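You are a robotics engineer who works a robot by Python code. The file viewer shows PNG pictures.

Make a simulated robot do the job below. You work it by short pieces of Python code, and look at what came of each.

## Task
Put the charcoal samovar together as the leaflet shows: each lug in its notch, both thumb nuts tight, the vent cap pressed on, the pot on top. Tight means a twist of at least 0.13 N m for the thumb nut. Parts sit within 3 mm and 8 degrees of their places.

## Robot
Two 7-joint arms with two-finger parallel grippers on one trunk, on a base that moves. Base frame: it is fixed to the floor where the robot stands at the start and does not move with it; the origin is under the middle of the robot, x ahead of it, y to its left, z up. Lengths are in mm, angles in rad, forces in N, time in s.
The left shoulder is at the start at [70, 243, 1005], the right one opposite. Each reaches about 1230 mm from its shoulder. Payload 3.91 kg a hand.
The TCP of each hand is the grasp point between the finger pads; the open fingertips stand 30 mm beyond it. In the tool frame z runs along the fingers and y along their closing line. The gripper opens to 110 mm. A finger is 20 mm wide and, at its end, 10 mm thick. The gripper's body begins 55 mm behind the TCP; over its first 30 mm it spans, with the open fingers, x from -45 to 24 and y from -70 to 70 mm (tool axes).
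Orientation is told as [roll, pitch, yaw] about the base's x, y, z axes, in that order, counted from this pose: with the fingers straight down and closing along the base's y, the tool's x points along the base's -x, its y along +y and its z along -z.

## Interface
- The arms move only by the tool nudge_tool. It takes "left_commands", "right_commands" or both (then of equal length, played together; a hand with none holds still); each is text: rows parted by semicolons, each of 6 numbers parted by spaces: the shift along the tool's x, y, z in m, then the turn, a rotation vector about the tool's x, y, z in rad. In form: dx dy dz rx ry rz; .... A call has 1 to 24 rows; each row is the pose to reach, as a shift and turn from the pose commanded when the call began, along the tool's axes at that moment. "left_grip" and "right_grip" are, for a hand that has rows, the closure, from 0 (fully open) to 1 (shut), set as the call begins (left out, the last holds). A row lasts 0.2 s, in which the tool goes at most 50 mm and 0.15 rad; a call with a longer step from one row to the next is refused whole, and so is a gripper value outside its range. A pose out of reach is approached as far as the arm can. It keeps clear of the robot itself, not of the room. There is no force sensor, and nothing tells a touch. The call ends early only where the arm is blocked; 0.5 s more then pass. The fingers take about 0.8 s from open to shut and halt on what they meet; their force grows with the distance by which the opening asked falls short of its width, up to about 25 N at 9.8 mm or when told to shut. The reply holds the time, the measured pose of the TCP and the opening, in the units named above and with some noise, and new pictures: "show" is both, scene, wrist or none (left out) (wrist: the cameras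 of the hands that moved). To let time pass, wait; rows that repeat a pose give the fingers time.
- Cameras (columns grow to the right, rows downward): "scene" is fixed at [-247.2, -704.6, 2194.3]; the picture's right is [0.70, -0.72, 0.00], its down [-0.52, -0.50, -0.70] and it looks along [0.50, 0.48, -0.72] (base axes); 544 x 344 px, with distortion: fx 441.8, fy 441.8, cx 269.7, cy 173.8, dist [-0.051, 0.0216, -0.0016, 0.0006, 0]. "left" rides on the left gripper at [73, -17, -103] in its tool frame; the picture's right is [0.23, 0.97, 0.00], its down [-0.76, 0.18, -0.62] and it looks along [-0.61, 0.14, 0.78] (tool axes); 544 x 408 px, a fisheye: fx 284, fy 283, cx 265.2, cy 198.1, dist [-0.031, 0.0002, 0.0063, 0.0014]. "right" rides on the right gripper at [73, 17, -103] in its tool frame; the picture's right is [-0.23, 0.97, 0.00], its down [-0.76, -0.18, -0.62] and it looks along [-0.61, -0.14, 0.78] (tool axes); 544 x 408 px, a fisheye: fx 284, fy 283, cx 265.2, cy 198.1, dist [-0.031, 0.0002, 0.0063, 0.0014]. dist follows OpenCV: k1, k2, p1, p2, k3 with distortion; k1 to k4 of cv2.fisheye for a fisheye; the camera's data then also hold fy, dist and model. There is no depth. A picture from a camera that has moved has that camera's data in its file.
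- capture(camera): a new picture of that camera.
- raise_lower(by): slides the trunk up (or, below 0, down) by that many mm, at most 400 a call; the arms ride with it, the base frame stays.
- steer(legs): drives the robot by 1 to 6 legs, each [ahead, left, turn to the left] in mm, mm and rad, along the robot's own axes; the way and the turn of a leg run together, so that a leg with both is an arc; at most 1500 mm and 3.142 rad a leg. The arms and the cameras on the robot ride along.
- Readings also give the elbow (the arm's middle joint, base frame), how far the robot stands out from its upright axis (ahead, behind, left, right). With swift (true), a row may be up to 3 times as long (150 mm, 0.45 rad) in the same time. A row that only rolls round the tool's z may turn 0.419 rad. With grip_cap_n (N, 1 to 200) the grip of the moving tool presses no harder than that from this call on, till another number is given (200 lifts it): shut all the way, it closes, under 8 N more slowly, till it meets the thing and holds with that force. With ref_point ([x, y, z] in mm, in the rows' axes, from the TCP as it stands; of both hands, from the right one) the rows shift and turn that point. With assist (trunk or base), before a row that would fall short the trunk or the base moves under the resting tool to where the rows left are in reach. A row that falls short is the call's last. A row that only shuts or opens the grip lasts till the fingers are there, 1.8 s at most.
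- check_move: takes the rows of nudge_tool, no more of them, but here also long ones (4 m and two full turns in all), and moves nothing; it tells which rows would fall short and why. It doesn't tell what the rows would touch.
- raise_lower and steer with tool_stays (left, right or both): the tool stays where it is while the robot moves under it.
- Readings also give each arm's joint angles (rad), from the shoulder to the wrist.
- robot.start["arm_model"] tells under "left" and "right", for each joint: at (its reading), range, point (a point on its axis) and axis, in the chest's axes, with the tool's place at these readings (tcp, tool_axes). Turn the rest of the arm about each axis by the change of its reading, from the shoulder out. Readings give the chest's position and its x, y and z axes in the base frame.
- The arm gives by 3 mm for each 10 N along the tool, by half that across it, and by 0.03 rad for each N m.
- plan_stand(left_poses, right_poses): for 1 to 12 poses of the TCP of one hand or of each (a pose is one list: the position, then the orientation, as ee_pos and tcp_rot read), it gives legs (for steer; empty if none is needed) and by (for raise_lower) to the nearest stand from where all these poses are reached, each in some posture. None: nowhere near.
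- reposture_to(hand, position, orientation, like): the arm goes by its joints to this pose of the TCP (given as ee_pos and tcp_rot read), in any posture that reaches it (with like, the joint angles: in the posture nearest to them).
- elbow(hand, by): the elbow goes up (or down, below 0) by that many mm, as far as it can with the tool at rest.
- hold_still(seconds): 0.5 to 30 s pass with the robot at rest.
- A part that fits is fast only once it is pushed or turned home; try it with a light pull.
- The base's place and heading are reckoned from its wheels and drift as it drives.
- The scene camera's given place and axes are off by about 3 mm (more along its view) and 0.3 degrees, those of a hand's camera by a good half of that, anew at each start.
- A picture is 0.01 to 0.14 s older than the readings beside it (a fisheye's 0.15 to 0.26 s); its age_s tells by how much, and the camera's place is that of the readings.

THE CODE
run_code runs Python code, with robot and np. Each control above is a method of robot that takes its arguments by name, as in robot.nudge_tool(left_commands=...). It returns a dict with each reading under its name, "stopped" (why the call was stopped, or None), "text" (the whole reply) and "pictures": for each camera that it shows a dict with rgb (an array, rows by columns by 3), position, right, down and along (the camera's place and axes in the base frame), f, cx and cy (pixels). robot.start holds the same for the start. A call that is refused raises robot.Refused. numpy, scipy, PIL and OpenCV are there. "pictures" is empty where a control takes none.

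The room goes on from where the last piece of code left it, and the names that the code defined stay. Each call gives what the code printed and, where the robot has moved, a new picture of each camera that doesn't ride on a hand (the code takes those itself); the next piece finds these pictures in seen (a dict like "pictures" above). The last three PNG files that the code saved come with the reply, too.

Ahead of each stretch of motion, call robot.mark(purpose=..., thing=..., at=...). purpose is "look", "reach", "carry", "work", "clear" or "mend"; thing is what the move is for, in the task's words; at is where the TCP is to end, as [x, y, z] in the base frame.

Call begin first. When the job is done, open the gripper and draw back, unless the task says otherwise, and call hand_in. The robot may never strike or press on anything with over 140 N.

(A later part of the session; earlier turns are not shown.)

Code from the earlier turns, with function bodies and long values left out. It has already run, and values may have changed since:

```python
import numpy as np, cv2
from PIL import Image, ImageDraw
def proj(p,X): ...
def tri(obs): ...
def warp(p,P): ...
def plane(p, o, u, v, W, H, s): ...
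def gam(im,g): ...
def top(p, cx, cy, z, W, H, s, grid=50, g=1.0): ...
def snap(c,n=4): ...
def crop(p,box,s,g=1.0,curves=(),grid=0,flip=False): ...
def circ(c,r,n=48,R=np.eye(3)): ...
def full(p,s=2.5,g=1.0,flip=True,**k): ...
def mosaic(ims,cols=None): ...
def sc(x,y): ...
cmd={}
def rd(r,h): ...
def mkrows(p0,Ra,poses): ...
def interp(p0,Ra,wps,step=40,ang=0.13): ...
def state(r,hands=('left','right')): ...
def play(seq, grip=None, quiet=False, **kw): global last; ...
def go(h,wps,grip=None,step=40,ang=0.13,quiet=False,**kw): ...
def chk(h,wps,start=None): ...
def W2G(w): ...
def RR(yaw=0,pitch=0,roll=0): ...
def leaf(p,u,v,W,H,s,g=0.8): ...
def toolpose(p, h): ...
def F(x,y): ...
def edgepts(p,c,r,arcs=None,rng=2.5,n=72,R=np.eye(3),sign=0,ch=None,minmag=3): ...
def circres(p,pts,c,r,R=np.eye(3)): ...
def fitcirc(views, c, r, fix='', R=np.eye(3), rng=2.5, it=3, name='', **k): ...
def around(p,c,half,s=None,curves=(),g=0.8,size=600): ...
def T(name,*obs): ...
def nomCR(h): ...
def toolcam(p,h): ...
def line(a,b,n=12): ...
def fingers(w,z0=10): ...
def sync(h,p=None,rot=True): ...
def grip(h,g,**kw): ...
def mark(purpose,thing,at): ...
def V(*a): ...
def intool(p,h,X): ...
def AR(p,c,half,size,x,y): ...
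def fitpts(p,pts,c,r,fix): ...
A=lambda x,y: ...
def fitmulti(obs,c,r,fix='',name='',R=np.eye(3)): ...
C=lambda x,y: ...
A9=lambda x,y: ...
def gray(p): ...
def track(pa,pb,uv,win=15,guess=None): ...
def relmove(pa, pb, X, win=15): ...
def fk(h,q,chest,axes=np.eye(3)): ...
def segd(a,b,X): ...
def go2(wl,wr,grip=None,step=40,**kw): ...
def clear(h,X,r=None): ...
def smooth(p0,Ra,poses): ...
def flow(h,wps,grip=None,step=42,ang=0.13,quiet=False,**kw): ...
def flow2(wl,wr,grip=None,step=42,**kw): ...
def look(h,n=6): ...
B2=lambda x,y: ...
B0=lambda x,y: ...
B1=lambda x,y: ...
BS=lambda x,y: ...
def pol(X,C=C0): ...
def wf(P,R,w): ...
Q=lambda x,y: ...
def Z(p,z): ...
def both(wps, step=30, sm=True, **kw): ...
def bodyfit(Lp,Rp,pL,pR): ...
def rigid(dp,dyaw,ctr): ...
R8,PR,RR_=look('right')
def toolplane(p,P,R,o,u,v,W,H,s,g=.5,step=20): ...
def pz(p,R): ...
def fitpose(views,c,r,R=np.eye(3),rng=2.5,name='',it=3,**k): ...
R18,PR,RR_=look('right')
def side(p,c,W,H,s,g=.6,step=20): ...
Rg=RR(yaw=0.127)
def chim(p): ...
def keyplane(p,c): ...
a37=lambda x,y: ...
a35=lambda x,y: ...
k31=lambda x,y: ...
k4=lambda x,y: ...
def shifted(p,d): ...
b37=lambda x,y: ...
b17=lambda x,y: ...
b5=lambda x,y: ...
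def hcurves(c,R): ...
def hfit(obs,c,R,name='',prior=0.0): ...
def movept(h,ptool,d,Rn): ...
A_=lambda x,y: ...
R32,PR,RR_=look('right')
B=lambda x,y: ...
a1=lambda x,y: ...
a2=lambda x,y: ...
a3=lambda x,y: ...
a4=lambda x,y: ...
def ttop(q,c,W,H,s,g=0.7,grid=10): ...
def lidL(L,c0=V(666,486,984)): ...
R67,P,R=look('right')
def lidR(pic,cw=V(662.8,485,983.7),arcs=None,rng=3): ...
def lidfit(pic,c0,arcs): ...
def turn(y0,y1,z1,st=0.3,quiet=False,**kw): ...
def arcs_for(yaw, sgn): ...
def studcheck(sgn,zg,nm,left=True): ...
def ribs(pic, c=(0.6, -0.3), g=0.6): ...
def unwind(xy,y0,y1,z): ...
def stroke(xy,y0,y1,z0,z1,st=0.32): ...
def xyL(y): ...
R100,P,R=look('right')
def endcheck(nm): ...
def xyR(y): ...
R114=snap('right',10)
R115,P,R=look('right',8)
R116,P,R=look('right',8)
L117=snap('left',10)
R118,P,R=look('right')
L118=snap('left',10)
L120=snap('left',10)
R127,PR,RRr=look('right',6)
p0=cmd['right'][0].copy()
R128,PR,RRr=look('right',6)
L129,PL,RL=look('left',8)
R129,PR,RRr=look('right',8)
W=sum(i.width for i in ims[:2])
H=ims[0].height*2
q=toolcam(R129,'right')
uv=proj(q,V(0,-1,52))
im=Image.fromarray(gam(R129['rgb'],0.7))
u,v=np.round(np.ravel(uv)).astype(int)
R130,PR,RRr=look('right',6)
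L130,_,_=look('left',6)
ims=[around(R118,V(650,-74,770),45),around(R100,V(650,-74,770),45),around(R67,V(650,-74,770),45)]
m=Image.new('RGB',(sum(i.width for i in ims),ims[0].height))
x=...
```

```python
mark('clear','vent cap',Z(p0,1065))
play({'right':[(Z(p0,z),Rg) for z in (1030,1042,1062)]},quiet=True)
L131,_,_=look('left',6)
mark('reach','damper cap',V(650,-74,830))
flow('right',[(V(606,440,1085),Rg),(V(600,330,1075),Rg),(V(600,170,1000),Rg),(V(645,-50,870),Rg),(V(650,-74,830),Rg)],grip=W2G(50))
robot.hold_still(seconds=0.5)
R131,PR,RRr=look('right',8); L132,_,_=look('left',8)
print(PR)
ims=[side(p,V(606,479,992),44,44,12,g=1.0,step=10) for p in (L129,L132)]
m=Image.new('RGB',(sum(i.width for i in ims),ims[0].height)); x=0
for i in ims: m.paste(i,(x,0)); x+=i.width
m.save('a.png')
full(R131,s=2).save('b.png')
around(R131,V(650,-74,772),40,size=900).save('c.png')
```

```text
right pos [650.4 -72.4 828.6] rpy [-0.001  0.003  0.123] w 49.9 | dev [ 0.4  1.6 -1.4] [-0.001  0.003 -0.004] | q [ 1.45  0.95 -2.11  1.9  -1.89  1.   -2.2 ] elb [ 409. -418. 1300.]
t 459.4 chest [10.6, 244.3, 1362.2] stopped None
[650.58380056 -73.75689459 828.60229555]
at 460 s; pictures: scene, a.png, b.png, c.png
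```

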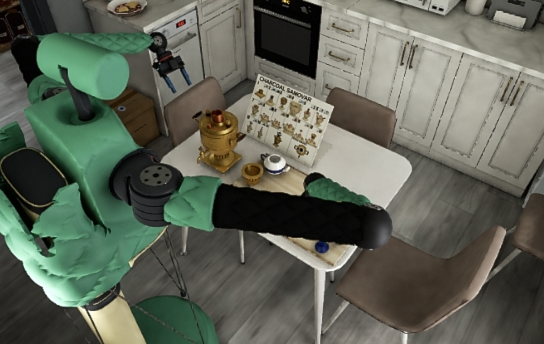

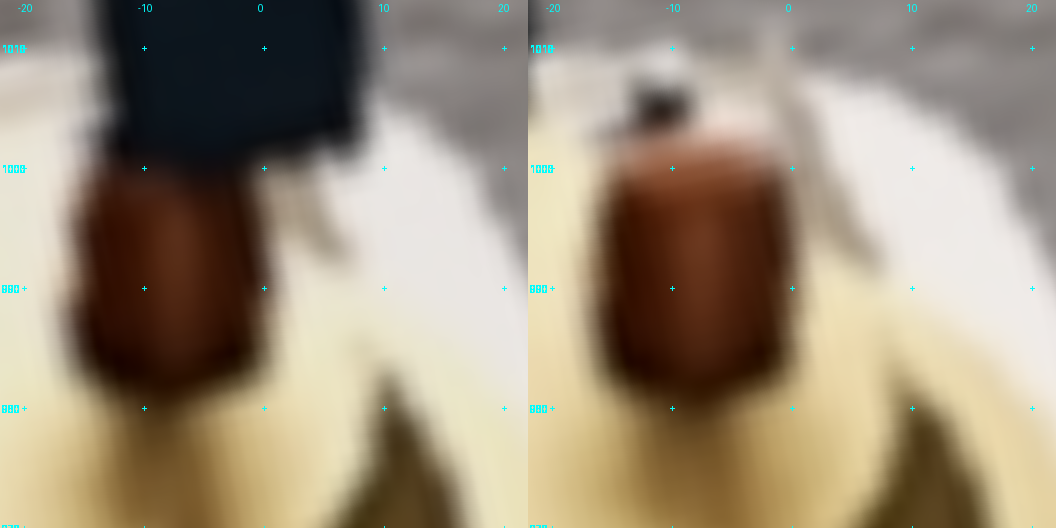

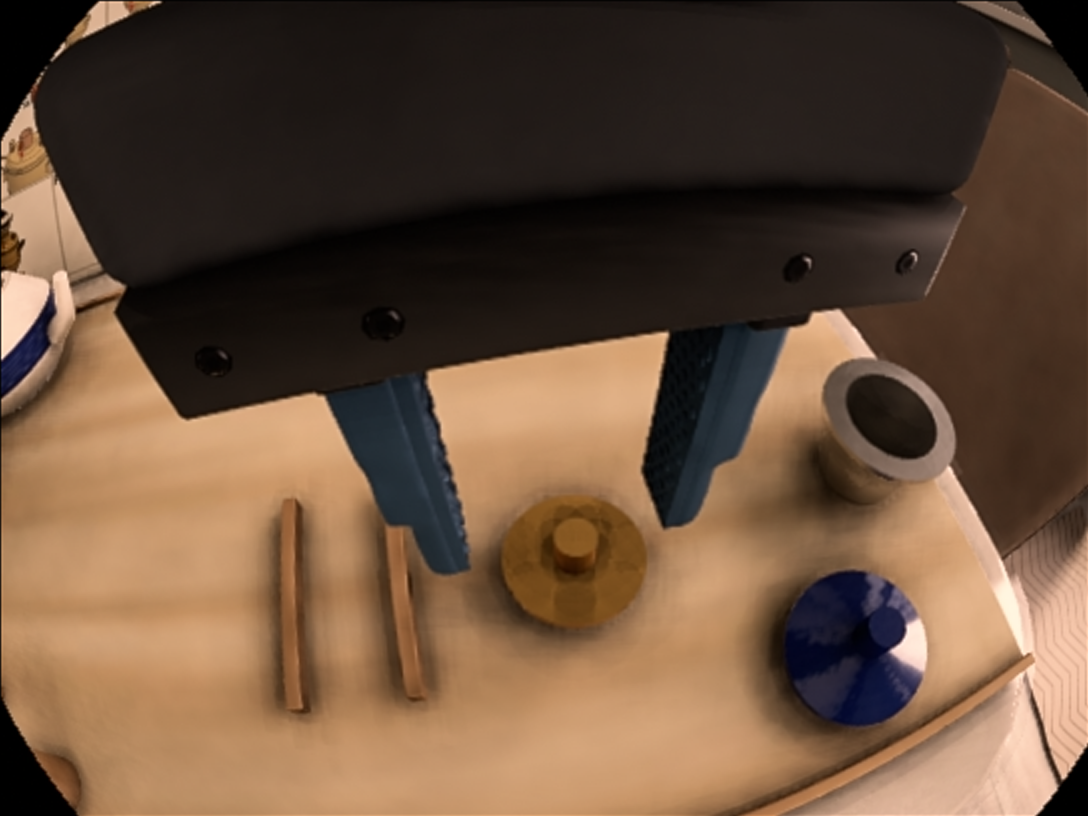

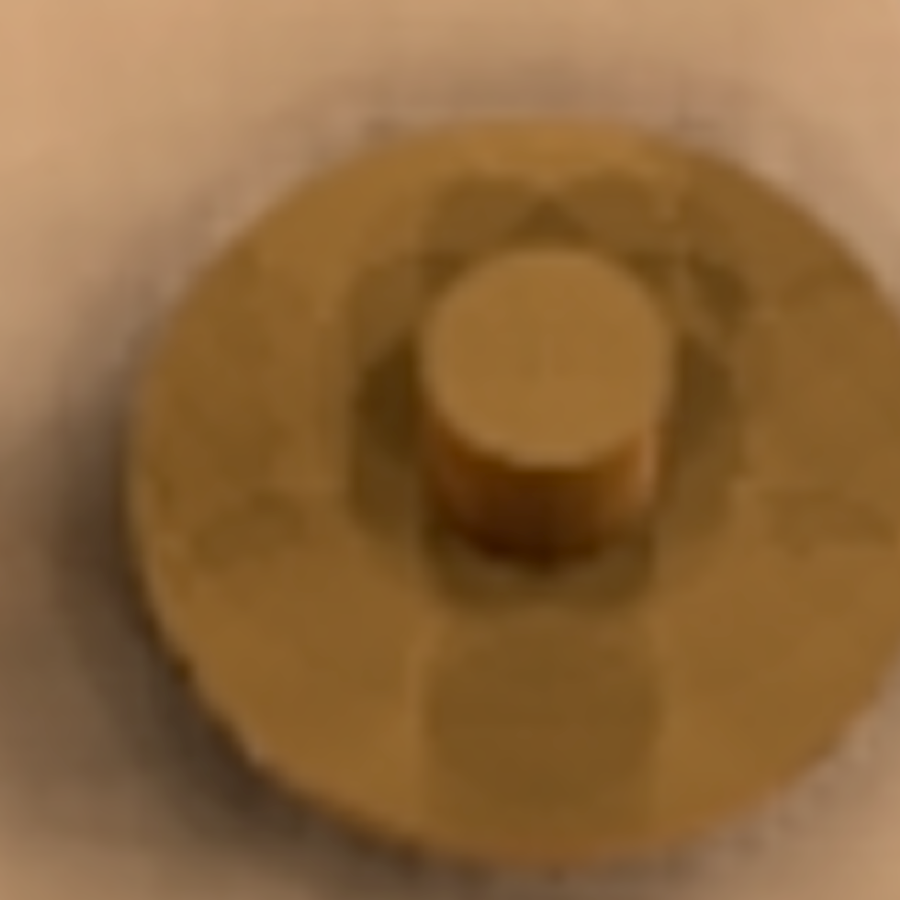

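```python
print(fitcirc([R131],V(650,-79,768.7),22.8,fix='z',rng=3.5))
print(fitcirc([R131,(R100,[(100,200)]),(R118,[(190,300)])],V(650,-79,768.7),22.8,rng=3))
cD=fitcirc([R131],V(650,-79,768.7),22.8,fix='z',rng=3.5)[0]
ims=[side(R131,Z(cD,772),60,60,12,step=10,g=0.8), top(R131,cD[0],cD[1],768.7,60,60,12,grid=10)]
m=Image.new('RGB',(sum(i.width for i in ims),ims[0].height)); x=0
for i in ims: m.paste(i,(x,0)); x+=i.width
m.save('a.png')
for z in (778,780,782,784):
    c0=R131['position']+(Z(cD,782)-R131['position'])*(R131['position'][2]-z)/(R131['position'][2]-782)
    print(z,fitcirc([R131],c0,6,fix='z',rng=1.5))
ims=[around(R131,V(690,-190,790),50,size=700),around(R131,V(610,-162,770),45,size=700)]
m=Image.new('RGB',(sum(i.width for i in ims),ims[0].height)); x=0
for i in ims: m.paste(i,(x,0)); x+=i.width
m.save('b.png')
```

```text
c [649.7 -79.  768.7] r 23.0 n [69] res 0.20
(array([649.74704698, -79.01432624, 768.7       ]), np.float64(23.03597391942182))
 c [651.2 -79.3 765.4] r 23.5 n [69, 12, 18] res 0.21
(array([651.21973665, -79.27085115, 765.39356498]), np.float64(23.479575006971103))
 c [649.7 -79.  768.7] r 23.0 n [69] res 0.20
 c [652.2 -79.5 778. ] r 6.6 n [70] res 0.11
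778 (array([652.23087549, -79.50304978, 778.        ]), np.float64(6.644576781734139))
 c [651.2 -79.3 780. ] r 6.6 n [70] res 0.11
780 (array([651.23915014, -79.32308716, 780.        ]), np.float64(6.5587237583948665))
 c [650.2 -79.1 782. ] r 6.5 n [70] res 0.10
782 (array([650.24922568, -79.14849861, 782.        ]), np.float64(6.475617881704372))
 c [649.3 -79.  784. ] r 6.4 n [71] res 0.10
784 (array([649.25249733, -78.97555246, 784.        ]), np.float64(6.393551017911935))
at 460 s; pictures: a.png, b.png
```

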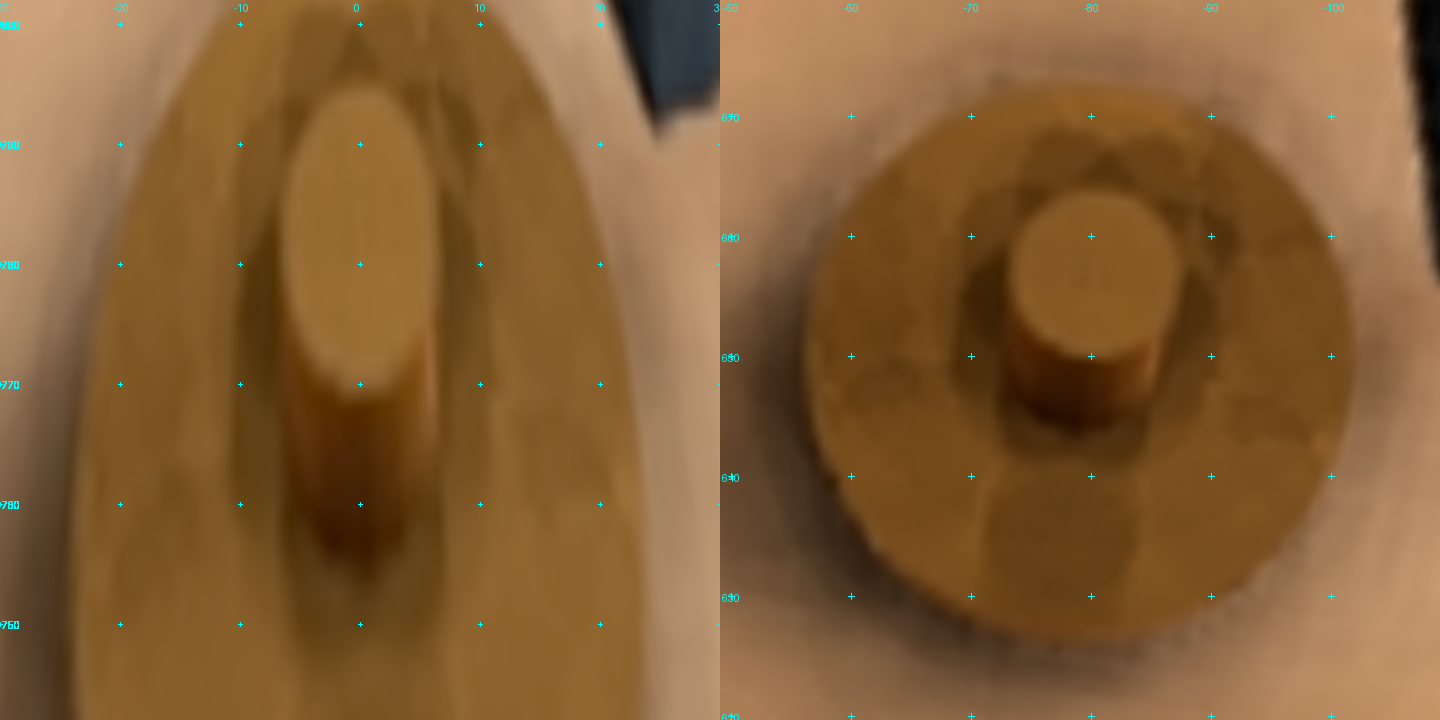

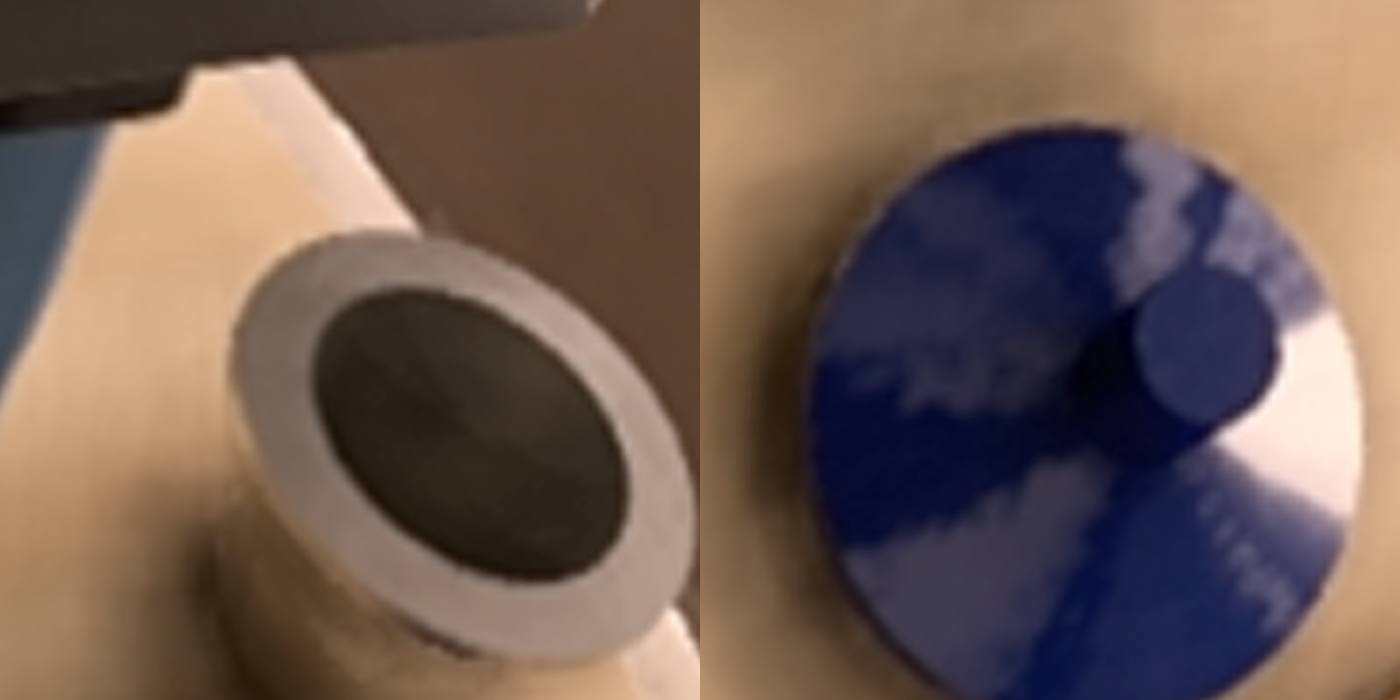

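```python
t=intool(R131,'right',cD); print('tool',t)
p,R=cmd['right']
tgt=p+R@V(t[0]-1.4,t[1],0); tgt[2]=802.0
print(tgt)
mark('reach','damper cap',tgt)
go('right',[(Z(tgt,818),Rg,14),(tgt,Rg,8)],grip=W2G(28))
robot.hold_still(seconds=0.5)
R132,PR,RRr=look('right',8)
q=toolcam(R132,'right')
print(PR)
print(fitcirc([(q,[(-40,40)])],V(1.4,0,33),23.0,fix='r',rng=3))
print(fitcirc([q],V(1.4,0,19),6.43,fix='r',rng=2))
ttop(q,V(1.4,0,33),70,70,12,grid=10).save('a.png')
```

```text
tool [ 1.37568461 -5.01792699 59.91288389]
[650.65968457 -78.97443452 802.        ]
right pos [650.8 -79.5 801. ] rpy [-0.002  0.001  0.123] w 28.1 | dev [ 0.1 -0.5 -1. ] [-0.002  0.001 -0.004] | q [ 1.43  0.93 -2.13  1.86 -1.9   0.96 -2.2 ] elb [ 414. -410. 1292.]
t 461.0 chest [10.7, 244.6, 1361.7] stopped None
[651.36153373 -79.44422955 800.44130891]
 c [-1.1  1.  38.5] r 23.0 n [13] res 0.10
(array([-1.05551102,  1.00609599, 38.45375817]), np.float64(23.0))
 c [ 0.1  0.9 18.6] r 6.4 n [70] res 0.16
(array([ 0.09643396,  0.89035108, 18.64525291]), np.float64(6.43))
at 461 s; pictures: scene, a.png
```

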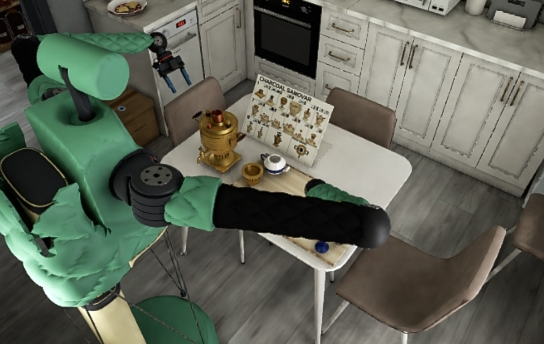

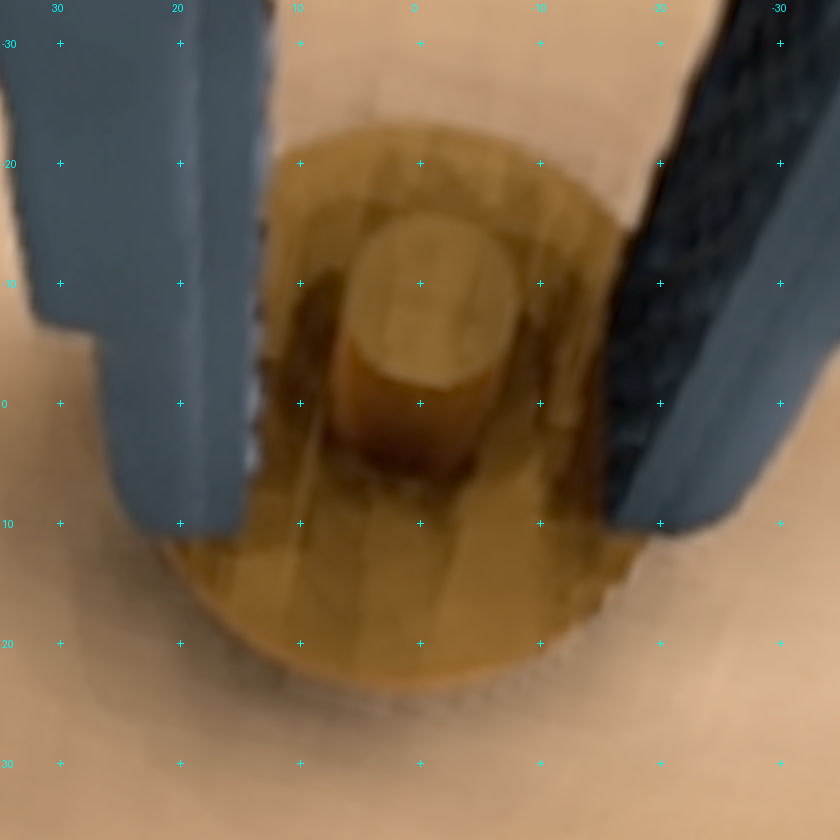

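```python
p,R=cmd['right']
p1=p+R@V(-0.8,0.8,0.3)
play({'right':[(p1,Rg)]*5},{'right':1.0},grip_cap_n=20)
R133,PR,RRr=look('right',6)
print(rd if False else '', fitcirc([toolcam(R133,'right')],V(1,0,19),6.43,fix='r',rng=1.5))
```

```text
right pos [650.6 -78.7 800.3] rpy [-0.001  0.     0.123] w 11.6 | dev [-0.8 -0.6 -1.4] [-0.001 -0.    -0.004] | q [ 1.43  0.93 -2.13  1.86 -1.9   0.95 -2.2 ] elb [ 414. -410. 1292.]
t 462.5 chest [12.3, 245.7, 1360.5] stopped None
 c [ 1.8  0.2 16.7] r 6.4 n [39] res 0.23
 (array([ 1.80258121,  0.23537069, 16.67164231]), np.float64(6.43))
at 463 s; pictures: scene
```

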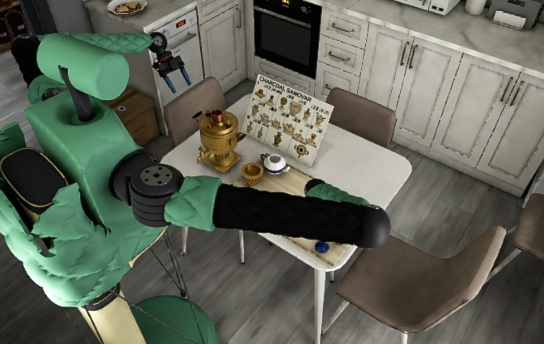

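```python
hov=V(665,484.5,1098)
mark('carry','damper cap',hov)
flow('right',[(Z(p1,850),Rg),(V(635,0,915),Rg),(V(610,170,1020),Rg),(V(645,390,1108),Rg),(V(662,470,1106),Rg),(hov,Rg)])
robot.hold_still(seconds=0.6)
R134,PR,RRr=look('right',8); L134,_,_=look('left',8)
q=toolcam(R134,'right')
print(PR)
full(R134,s=2).save('a.png')
ttop(q,V(0,0,50),110,110,8,grid=10).save('b.png')
side(L134,V(664,485,1045),110,90,9,step=10).save('c.png')
```

```text
right pos [ 665.3  485.  1097.3] rpy [-0.001  0.     0.123] w 11.6 | dev [ 0.3  0.5 -0.7] [-0.001 -0.    -0.004] | q [ 1.64  0.09 -1.78  1.66 -1.52  1.36 -1.7 ] elb [ 614.  -11. 1394.]
t 467.0 chest [12.7, 249.0, 1362.2] stopped None
[ 666.57811038  485.49614562 1097.26627063]
at 468 s; pictures: scene, a.png, b.png, c.png
```

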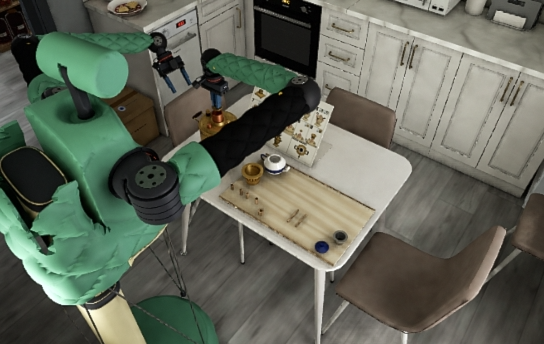

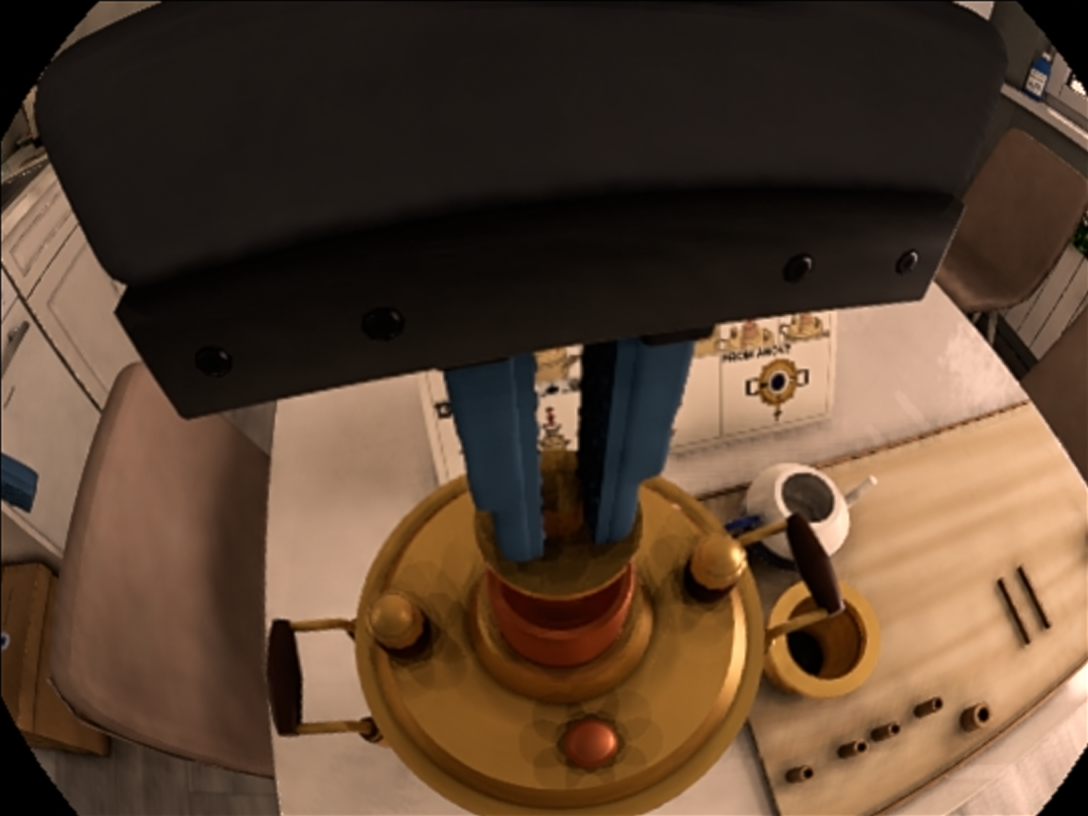

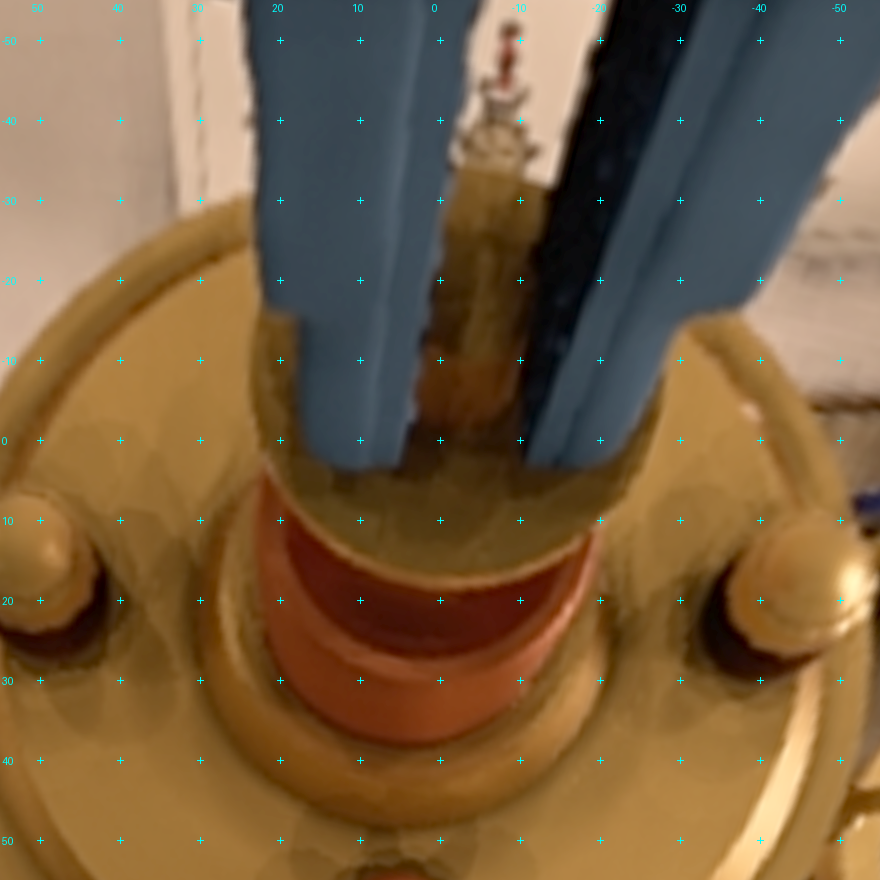

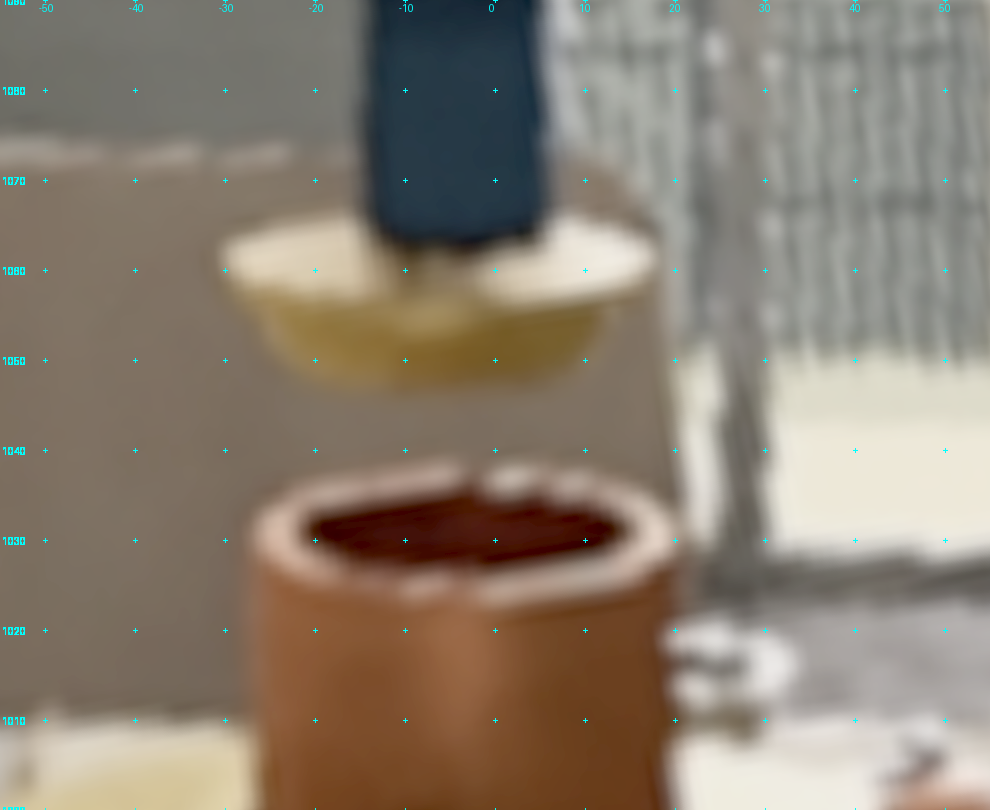

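```python
a=fitcirc([(q,[(-100,100),(170,190)])],V(0.5,0,33),23.0,fix='r',rng=2.5,name='disc')
a2=fitcirc([(q,[(-100,100),(170,190)])],V(0.5,0,35),23.0,fix='z',rng=2.5,name='disc')
b=fitcirc([(q,[(-70,70)])],V(3,0,64),19.8,fix='r',rng=2,name='chim in')
c=fitcirc([(q,[(-70,70)])],V(3,0,64),19.8,fix='z',rng=2,name='chim in')
d=fitcirc([(q,[(-50,70),(110,135),(-135,-110)])],V(3,0,113.5),71.3,fix='r',rng=2.5,name='lid')
e=fitcirc([(q,[(-80,80)])],V(3,0,101.5),23.1,fix='z',rng=2,name='chim base')
print('left')
f=fitcirc([L134],V(668,485,1031),23.1,fix='rz',rng=2,name='chim')
g=fitcirc([L134],V(670,485,1061.5),23.3,fix='rz',rng=2,name='disc')
im=ttop(q,V(3,0,64),70,70,12,grid=10); im.save('a.png')
```

```text
disc c [ 1.8  0.3 32.5] r 23.0 n [40] res 0.27
disc c [ 0.5 -0.1 35. ] r 23.4 n [40] res 0.29
chim in c [ 3.6  0.1 64. ] r 19.8 n [28] res 0.10
chim in c [ 3.6  0.1 64. ] r 19.8 n [28] res 0.10
lid c [  1.4  -0.5 113.3] r 71.3 n [37] res 0.10
chim base c [  0.8  -0.8 101.5] r 24.8 n [31] res 0.13
left
chim c [ 667.   488.3 1031. ] r 23.1 n [56] res 0.60
disc c [ 670.1  486.  1061.5] r 23.3 n [61] res 0.20
at 468 s; pictures: a.png
```

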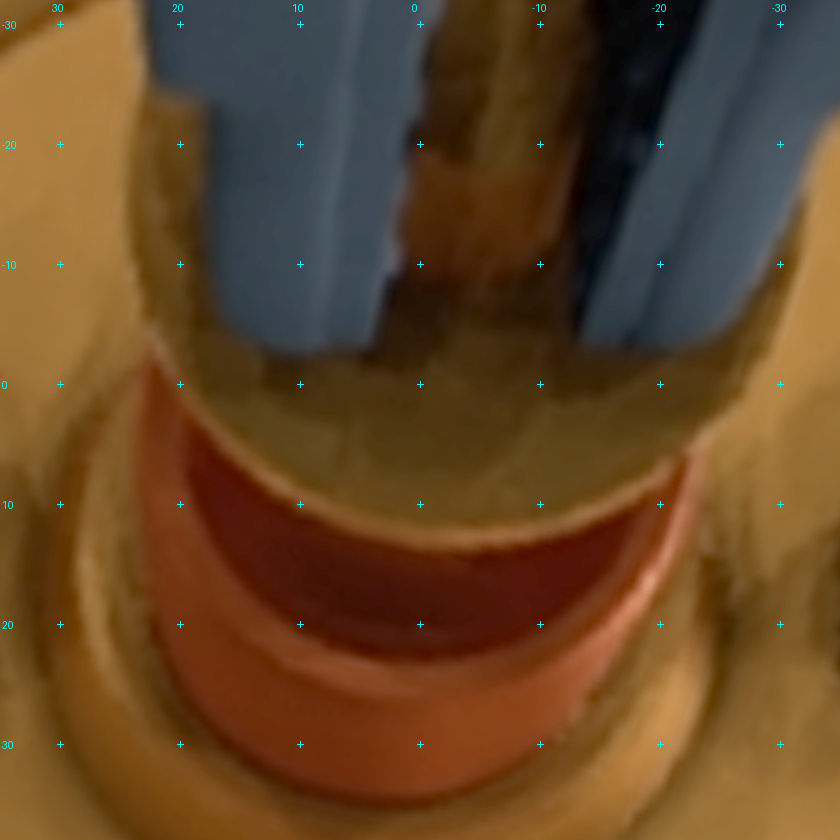

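```python
p,R=cmd['right']
p2=p+R@V(2.6,0,0)
mark('carry','damper cap',Z(p2,1070))
play({'right':[(Z(p2,z),Rg) for z in (1092,1086,1081,1076,1073)]})
robot.hold_still(seconds=0.5)
R135,PR,RRr=look('right',8); L135,_,_=look('left',8)
q=toolcam(R135,'right')
print(PR)
d=fitcirc([(q,[(-50,70),(110,135),(-135,-110)])],V(0,0,88.5),71.3,fix='r',rng=2.5,name='lid')
ttop(q,V(0,0,35),70,70,12,grid=10).save('a.png')
side(L135,V(664,485,1035),80,60,12,step=10).save('c.png')
```

```text
right pos [ 662.3  484.6 1071.5] rpy [-0.002  0.     0.123] w 11.6 | dev [-0.1  0.4 -1.5] [-0.002 -0.    -0.004] | q [ 1.64  0.09 -1.81  1.66 -1.53  1.32 -1.7 ] elb [ 614.   -5. 1387.]
t 468.8 chest [12.2, 250.5, 1359.8] stopped None
[ 663.17752911  484.40475574 1071.14899398]
lid c [-1.9  0.1 87.9] r 71.3 n [32] res 0.10
at 469 s; pictures: scene, a.png, c.png
```

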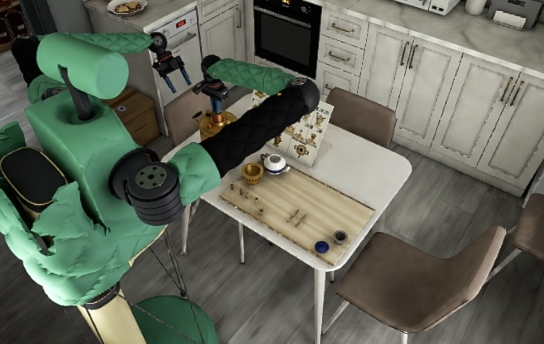

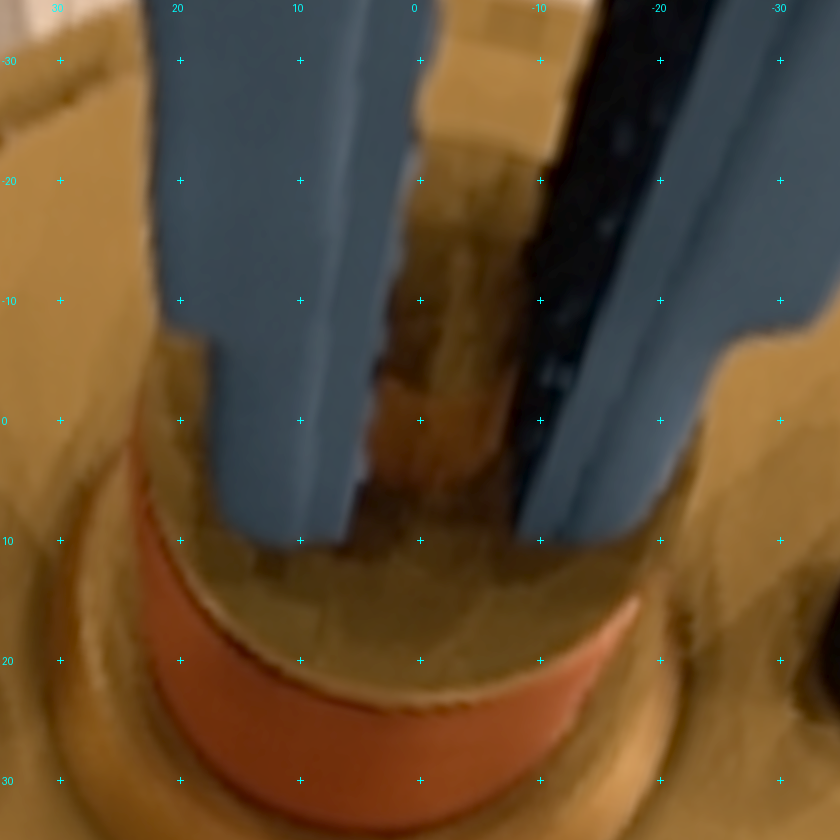

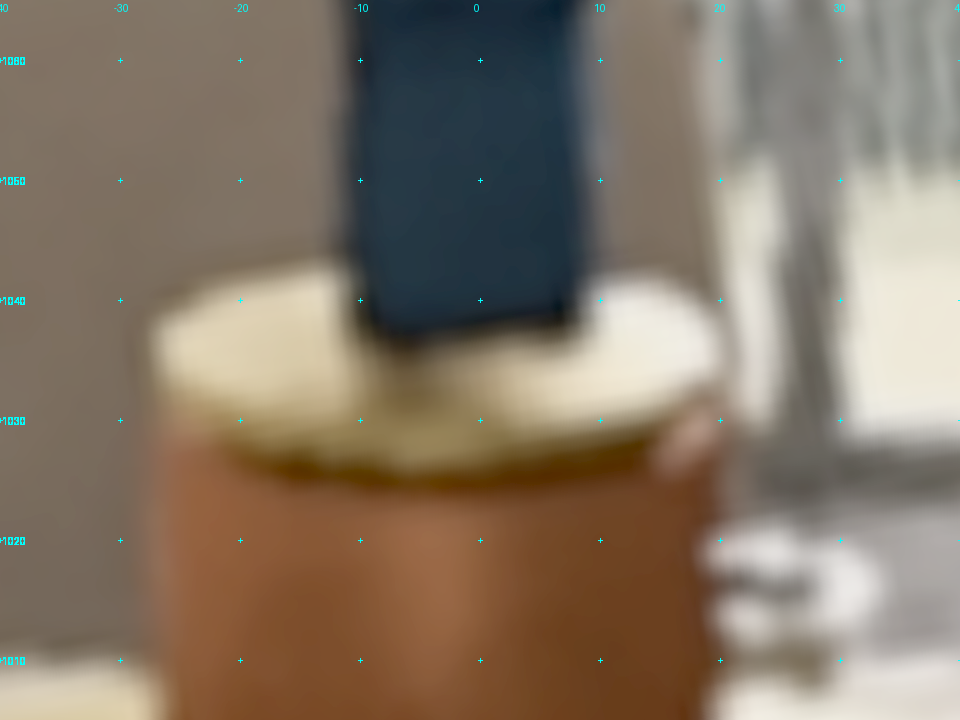

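```python
def row(ims):
    m=Image.new('RGB',(sum(i.width for i in ims),max(i.height for i in ims))); x=0
    for i in ims: m.paste(i,(x,0)); x+=i.width
    return m
def col(ims):
    m=Image.new('RGB',(max(i.width for i in ims),sum(i.height for i in ims))); y=0
    for i in ims: m.paste(i,(0,y)); y+=i.height
    return m
Rn=sorted([k for k in globals() if k[0]=='R' and k[1:].isdigit() and isinstance(globals()[k],dict) and 'rgb' in globals()[k]],key=lambda s:int(s[1:]))
for n in Rn:
    p=globals()[n]
    d=V(665,285,800)-p['position']
    try: uv=np.ravel(proj(p,V(665,285,800)))
    except Exception as e: continue
    if np.linalg.norm(d)<420 and 20<uv[0]<524 and 10<uv[1]<215: print(n,np.round(p['position']),np.round(uv),round(np.linalg.norm(d)))
```

```text
R7 [ 597.  416. 1112.] [160.  87.] 345
R8 [ 593.  417. 1084.] [151.  98.] 321
R9 [ 594.  417. 1084.] [151.  98.] 321
R10 [ 597.  417. 1082.] [151.  96.] 319
R11 [ 597.  415. 1070.] [147. 100.] 307
R12 [ 598.  414. 1136.] [168.  80.] 366
R17 [ 602.  497. 1122.] [116. 117.] 391
R18 [ 600.  496. 1005.] [ 65. 156.] 301
R19 [602. 495. 992.] [ 56. 160.] 291
R20 [603. 495. 987.] [ 54. 162.] 288
R21 [ 603.  493. 1141.] [124. 112.] 404
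R29 [ 546.  531. 1096.] [368. 196.] 403
R32 [ 552.  268. 1014.] [270.  44.] 243
R50 [ 591.  493. 1133.] [115.  99.] 400
R51 [ 588.  493. 1122.] [112. 103.] 391
R52 [ 589.  494. 1122.] [112. 102.] 391
R53 [ 587.  492. 1121.] [111. 103.] 390
R63 [ 679.  498. 1156.] [270. 160.] 415
R64 [ 679.  501. 1142.] [271. 167.] 405
R65 [ 678.  502. 1124.] [271. 175.] 390
R66 [ 677.  502. 1158.] [271. 161.] 419
R85 [ 728.  524. 1138.] [454.  34.] 419
R111 [ 617.  481. 1138.] [195. 146.] 393
R112 [ 671.  500. 1136.] [267. 168.] 399
R113 [ 708.  489. 1137.] [317. 157.] 396
R114 [ 740.  448. 1136.] [368. 109.] 381
R115 [ 619.  430. 1089.] [319. 135.] 327
R116 [ 636.  432. 1090.] [304. 137.] 326
R121 [ 534.  487. 1133.] [130. 135.] 411
R122 [ 537.  488. 1125.] [127. 135.] 404
R123 [ 537.  488. 1122.] [126. 136.] 401
R124 [ 537.  488. 1122.] [126. 137.] 401
R125 [ 538.  486. 1124.] [128. 135.] 402
R126 [ 537.  489. 1120.] [126. 137.] 401
R127 [ 536.  487. 1123.] [128. 136.] 402
R128 [ 538.  488. 1121.] [126. 136.] 401
R130 [ 537.  486. 1138.] [131. 130.] 413
at 469 s; pictures: none, as the robot has not moved
```

```python
col([row([around(p,V(665,285,805),70,size=600) for p in (R32,R115,R116)]),row([around(p,V(665,285,805),70,size=600) for p in (R18,R127,R8)])]).save('a.png')
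col([row([around(p,V(790,266,800),105,size=600) for p in (R32,R115,R116)]),row([around(p,V(790,266,800),105,size=600) for p in (R134,R114,R8)])]).save('b.png')
```

```text
at 469 s; pictures: a.png, b.png
```

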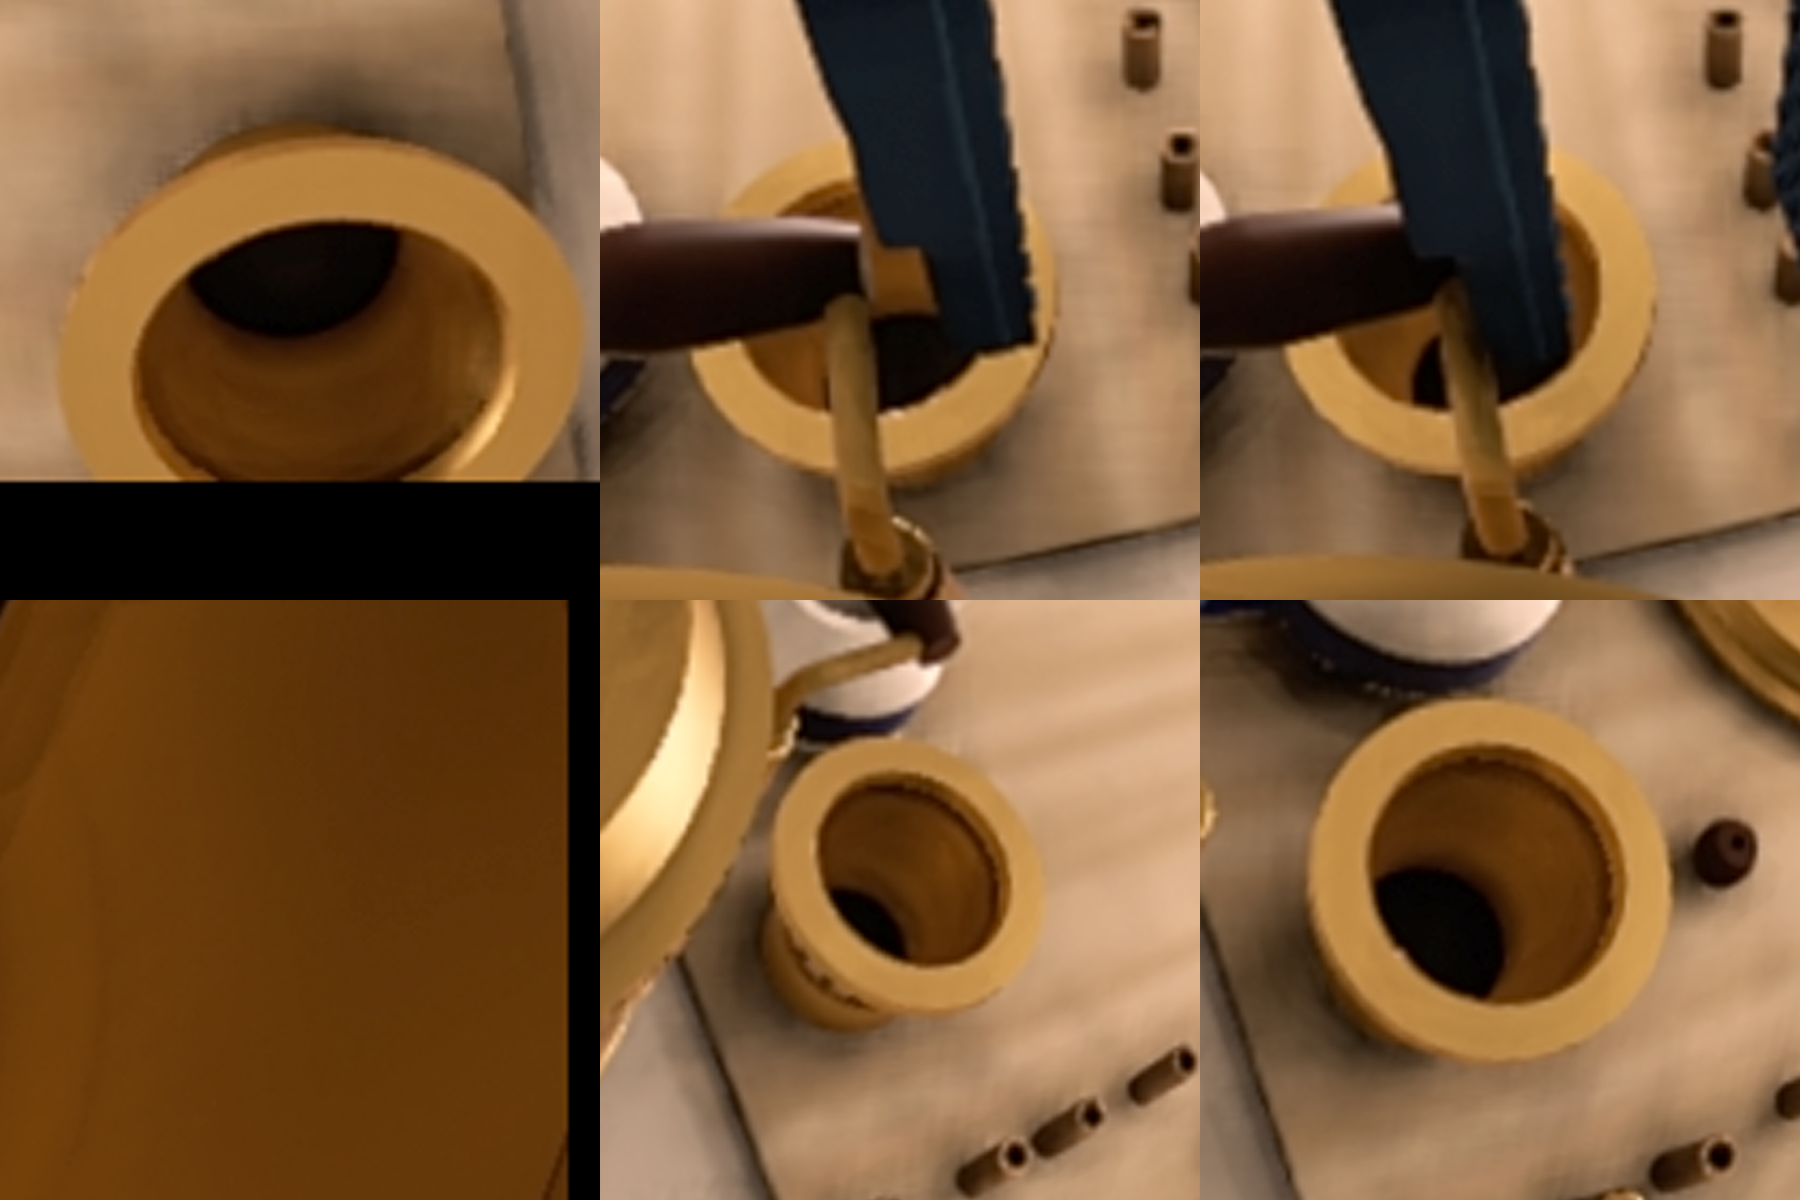

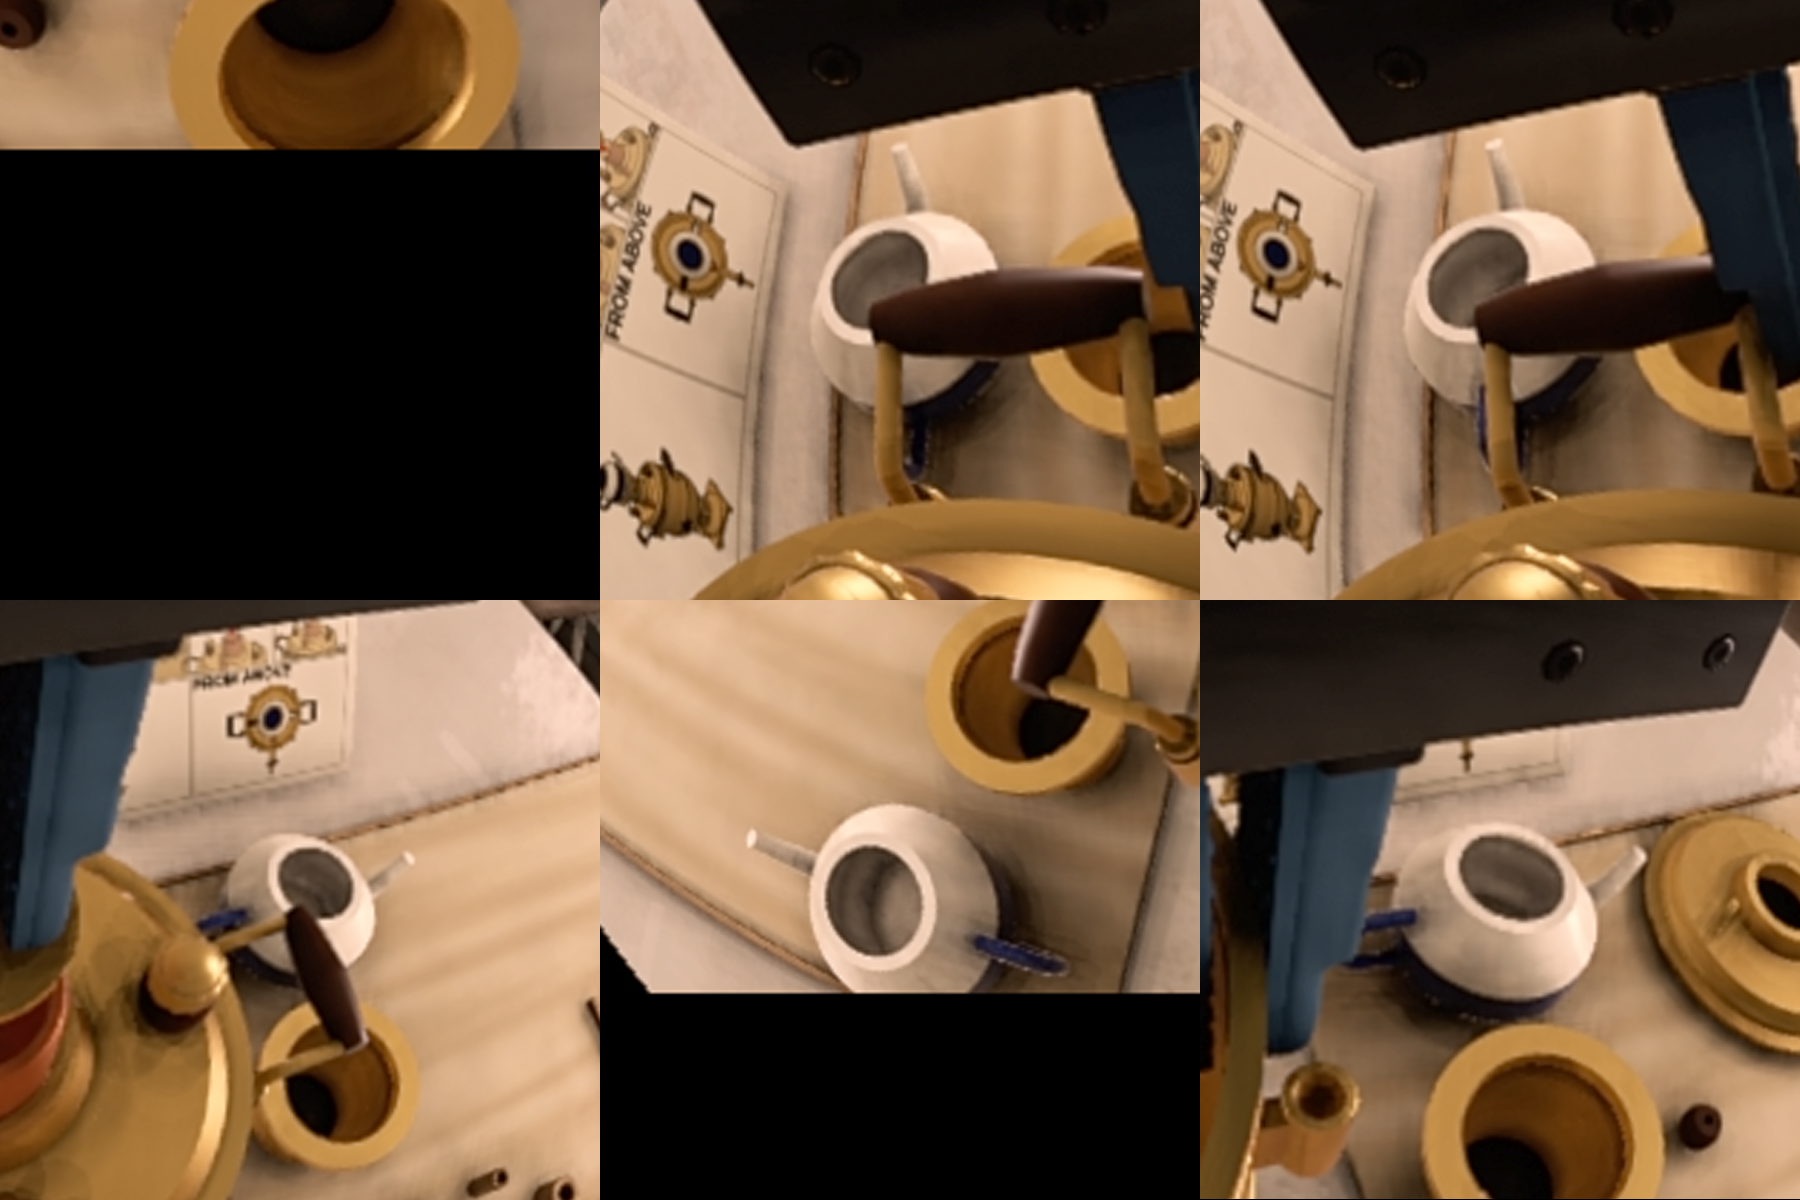

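```python
cC,rC=fitcirc([R127,R129,R8,R114],V(662,288,836),43,rng=4,name='flange')
fitcirc([R127,R129,R8,R114],cC,31,rng=2.5,name='bore')
for p in (R127,R129,R8,R114,R32): fitcirc([p],cC,rC,fix='z',rng=4,name='one')
cP,rP=fitcirc([R8,R114,R134],V(790,266,825),24.5,rng=4,name='pot mouth')
row([top(R32,665,285,755.5,110,110,6,grid=10),top(R8,665,285,755.5,110,110,6,grid=10),side(R127,Z(cC,795),110,110,6,step=10)]).save('a.png')
Ln=sorted([k for k in globals() if k[0] in 'LR' and k[1:].isdigit() and isinstance(globals()[k],dict) and 'rgb' in globals()[k]],key=lambda s:int(s[1:]))
for n in Ln:
    p=globals()[n]
    d=V(665,285,800)-p['position']
    uv=np.ravel(proj(p,V(665,285,800)))
    el=np.degrees(np.arctan2(-d[2],np.hypot(*d[:2])))
    if el<35 and 10<uv[0]<534 and 10<uv[1]<230 and np.linalg.norm(d)<560: print(n,np.round(p['position']),np.round(uv),round(np.linalg.norm(d)),round(el))
```

```text
flange c [663.3 286.3 832.9] r 40.9 n [36, 34, 27, 18] res 0.79
bore c [664.2 290.8 831. ] r 32.7 n [41, 43, 16, 20] res 0.33
one c [663.5 285.8 832.9] r 39.6 n [43] res 0.33
one c [662.8 286.2 832.9] r 39.6 n [45] res 0.48
one c [663.4 288.9 832.9] r 39.1 n [37] res 0.34
one c [664.5 288.3 832.9] r 41.9 n [19] res 0.64
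one c [664.5 285.8 832.9] r 44.1 n [32] res 0.19
pot mouth c [796.2 258.2 808.2] r 25.8 n [72, 72, 64] res 0.43
L24 [ 721.  -57. 1039.] [534. 125.] 421 35
at 469 s; pictures: a.png
```

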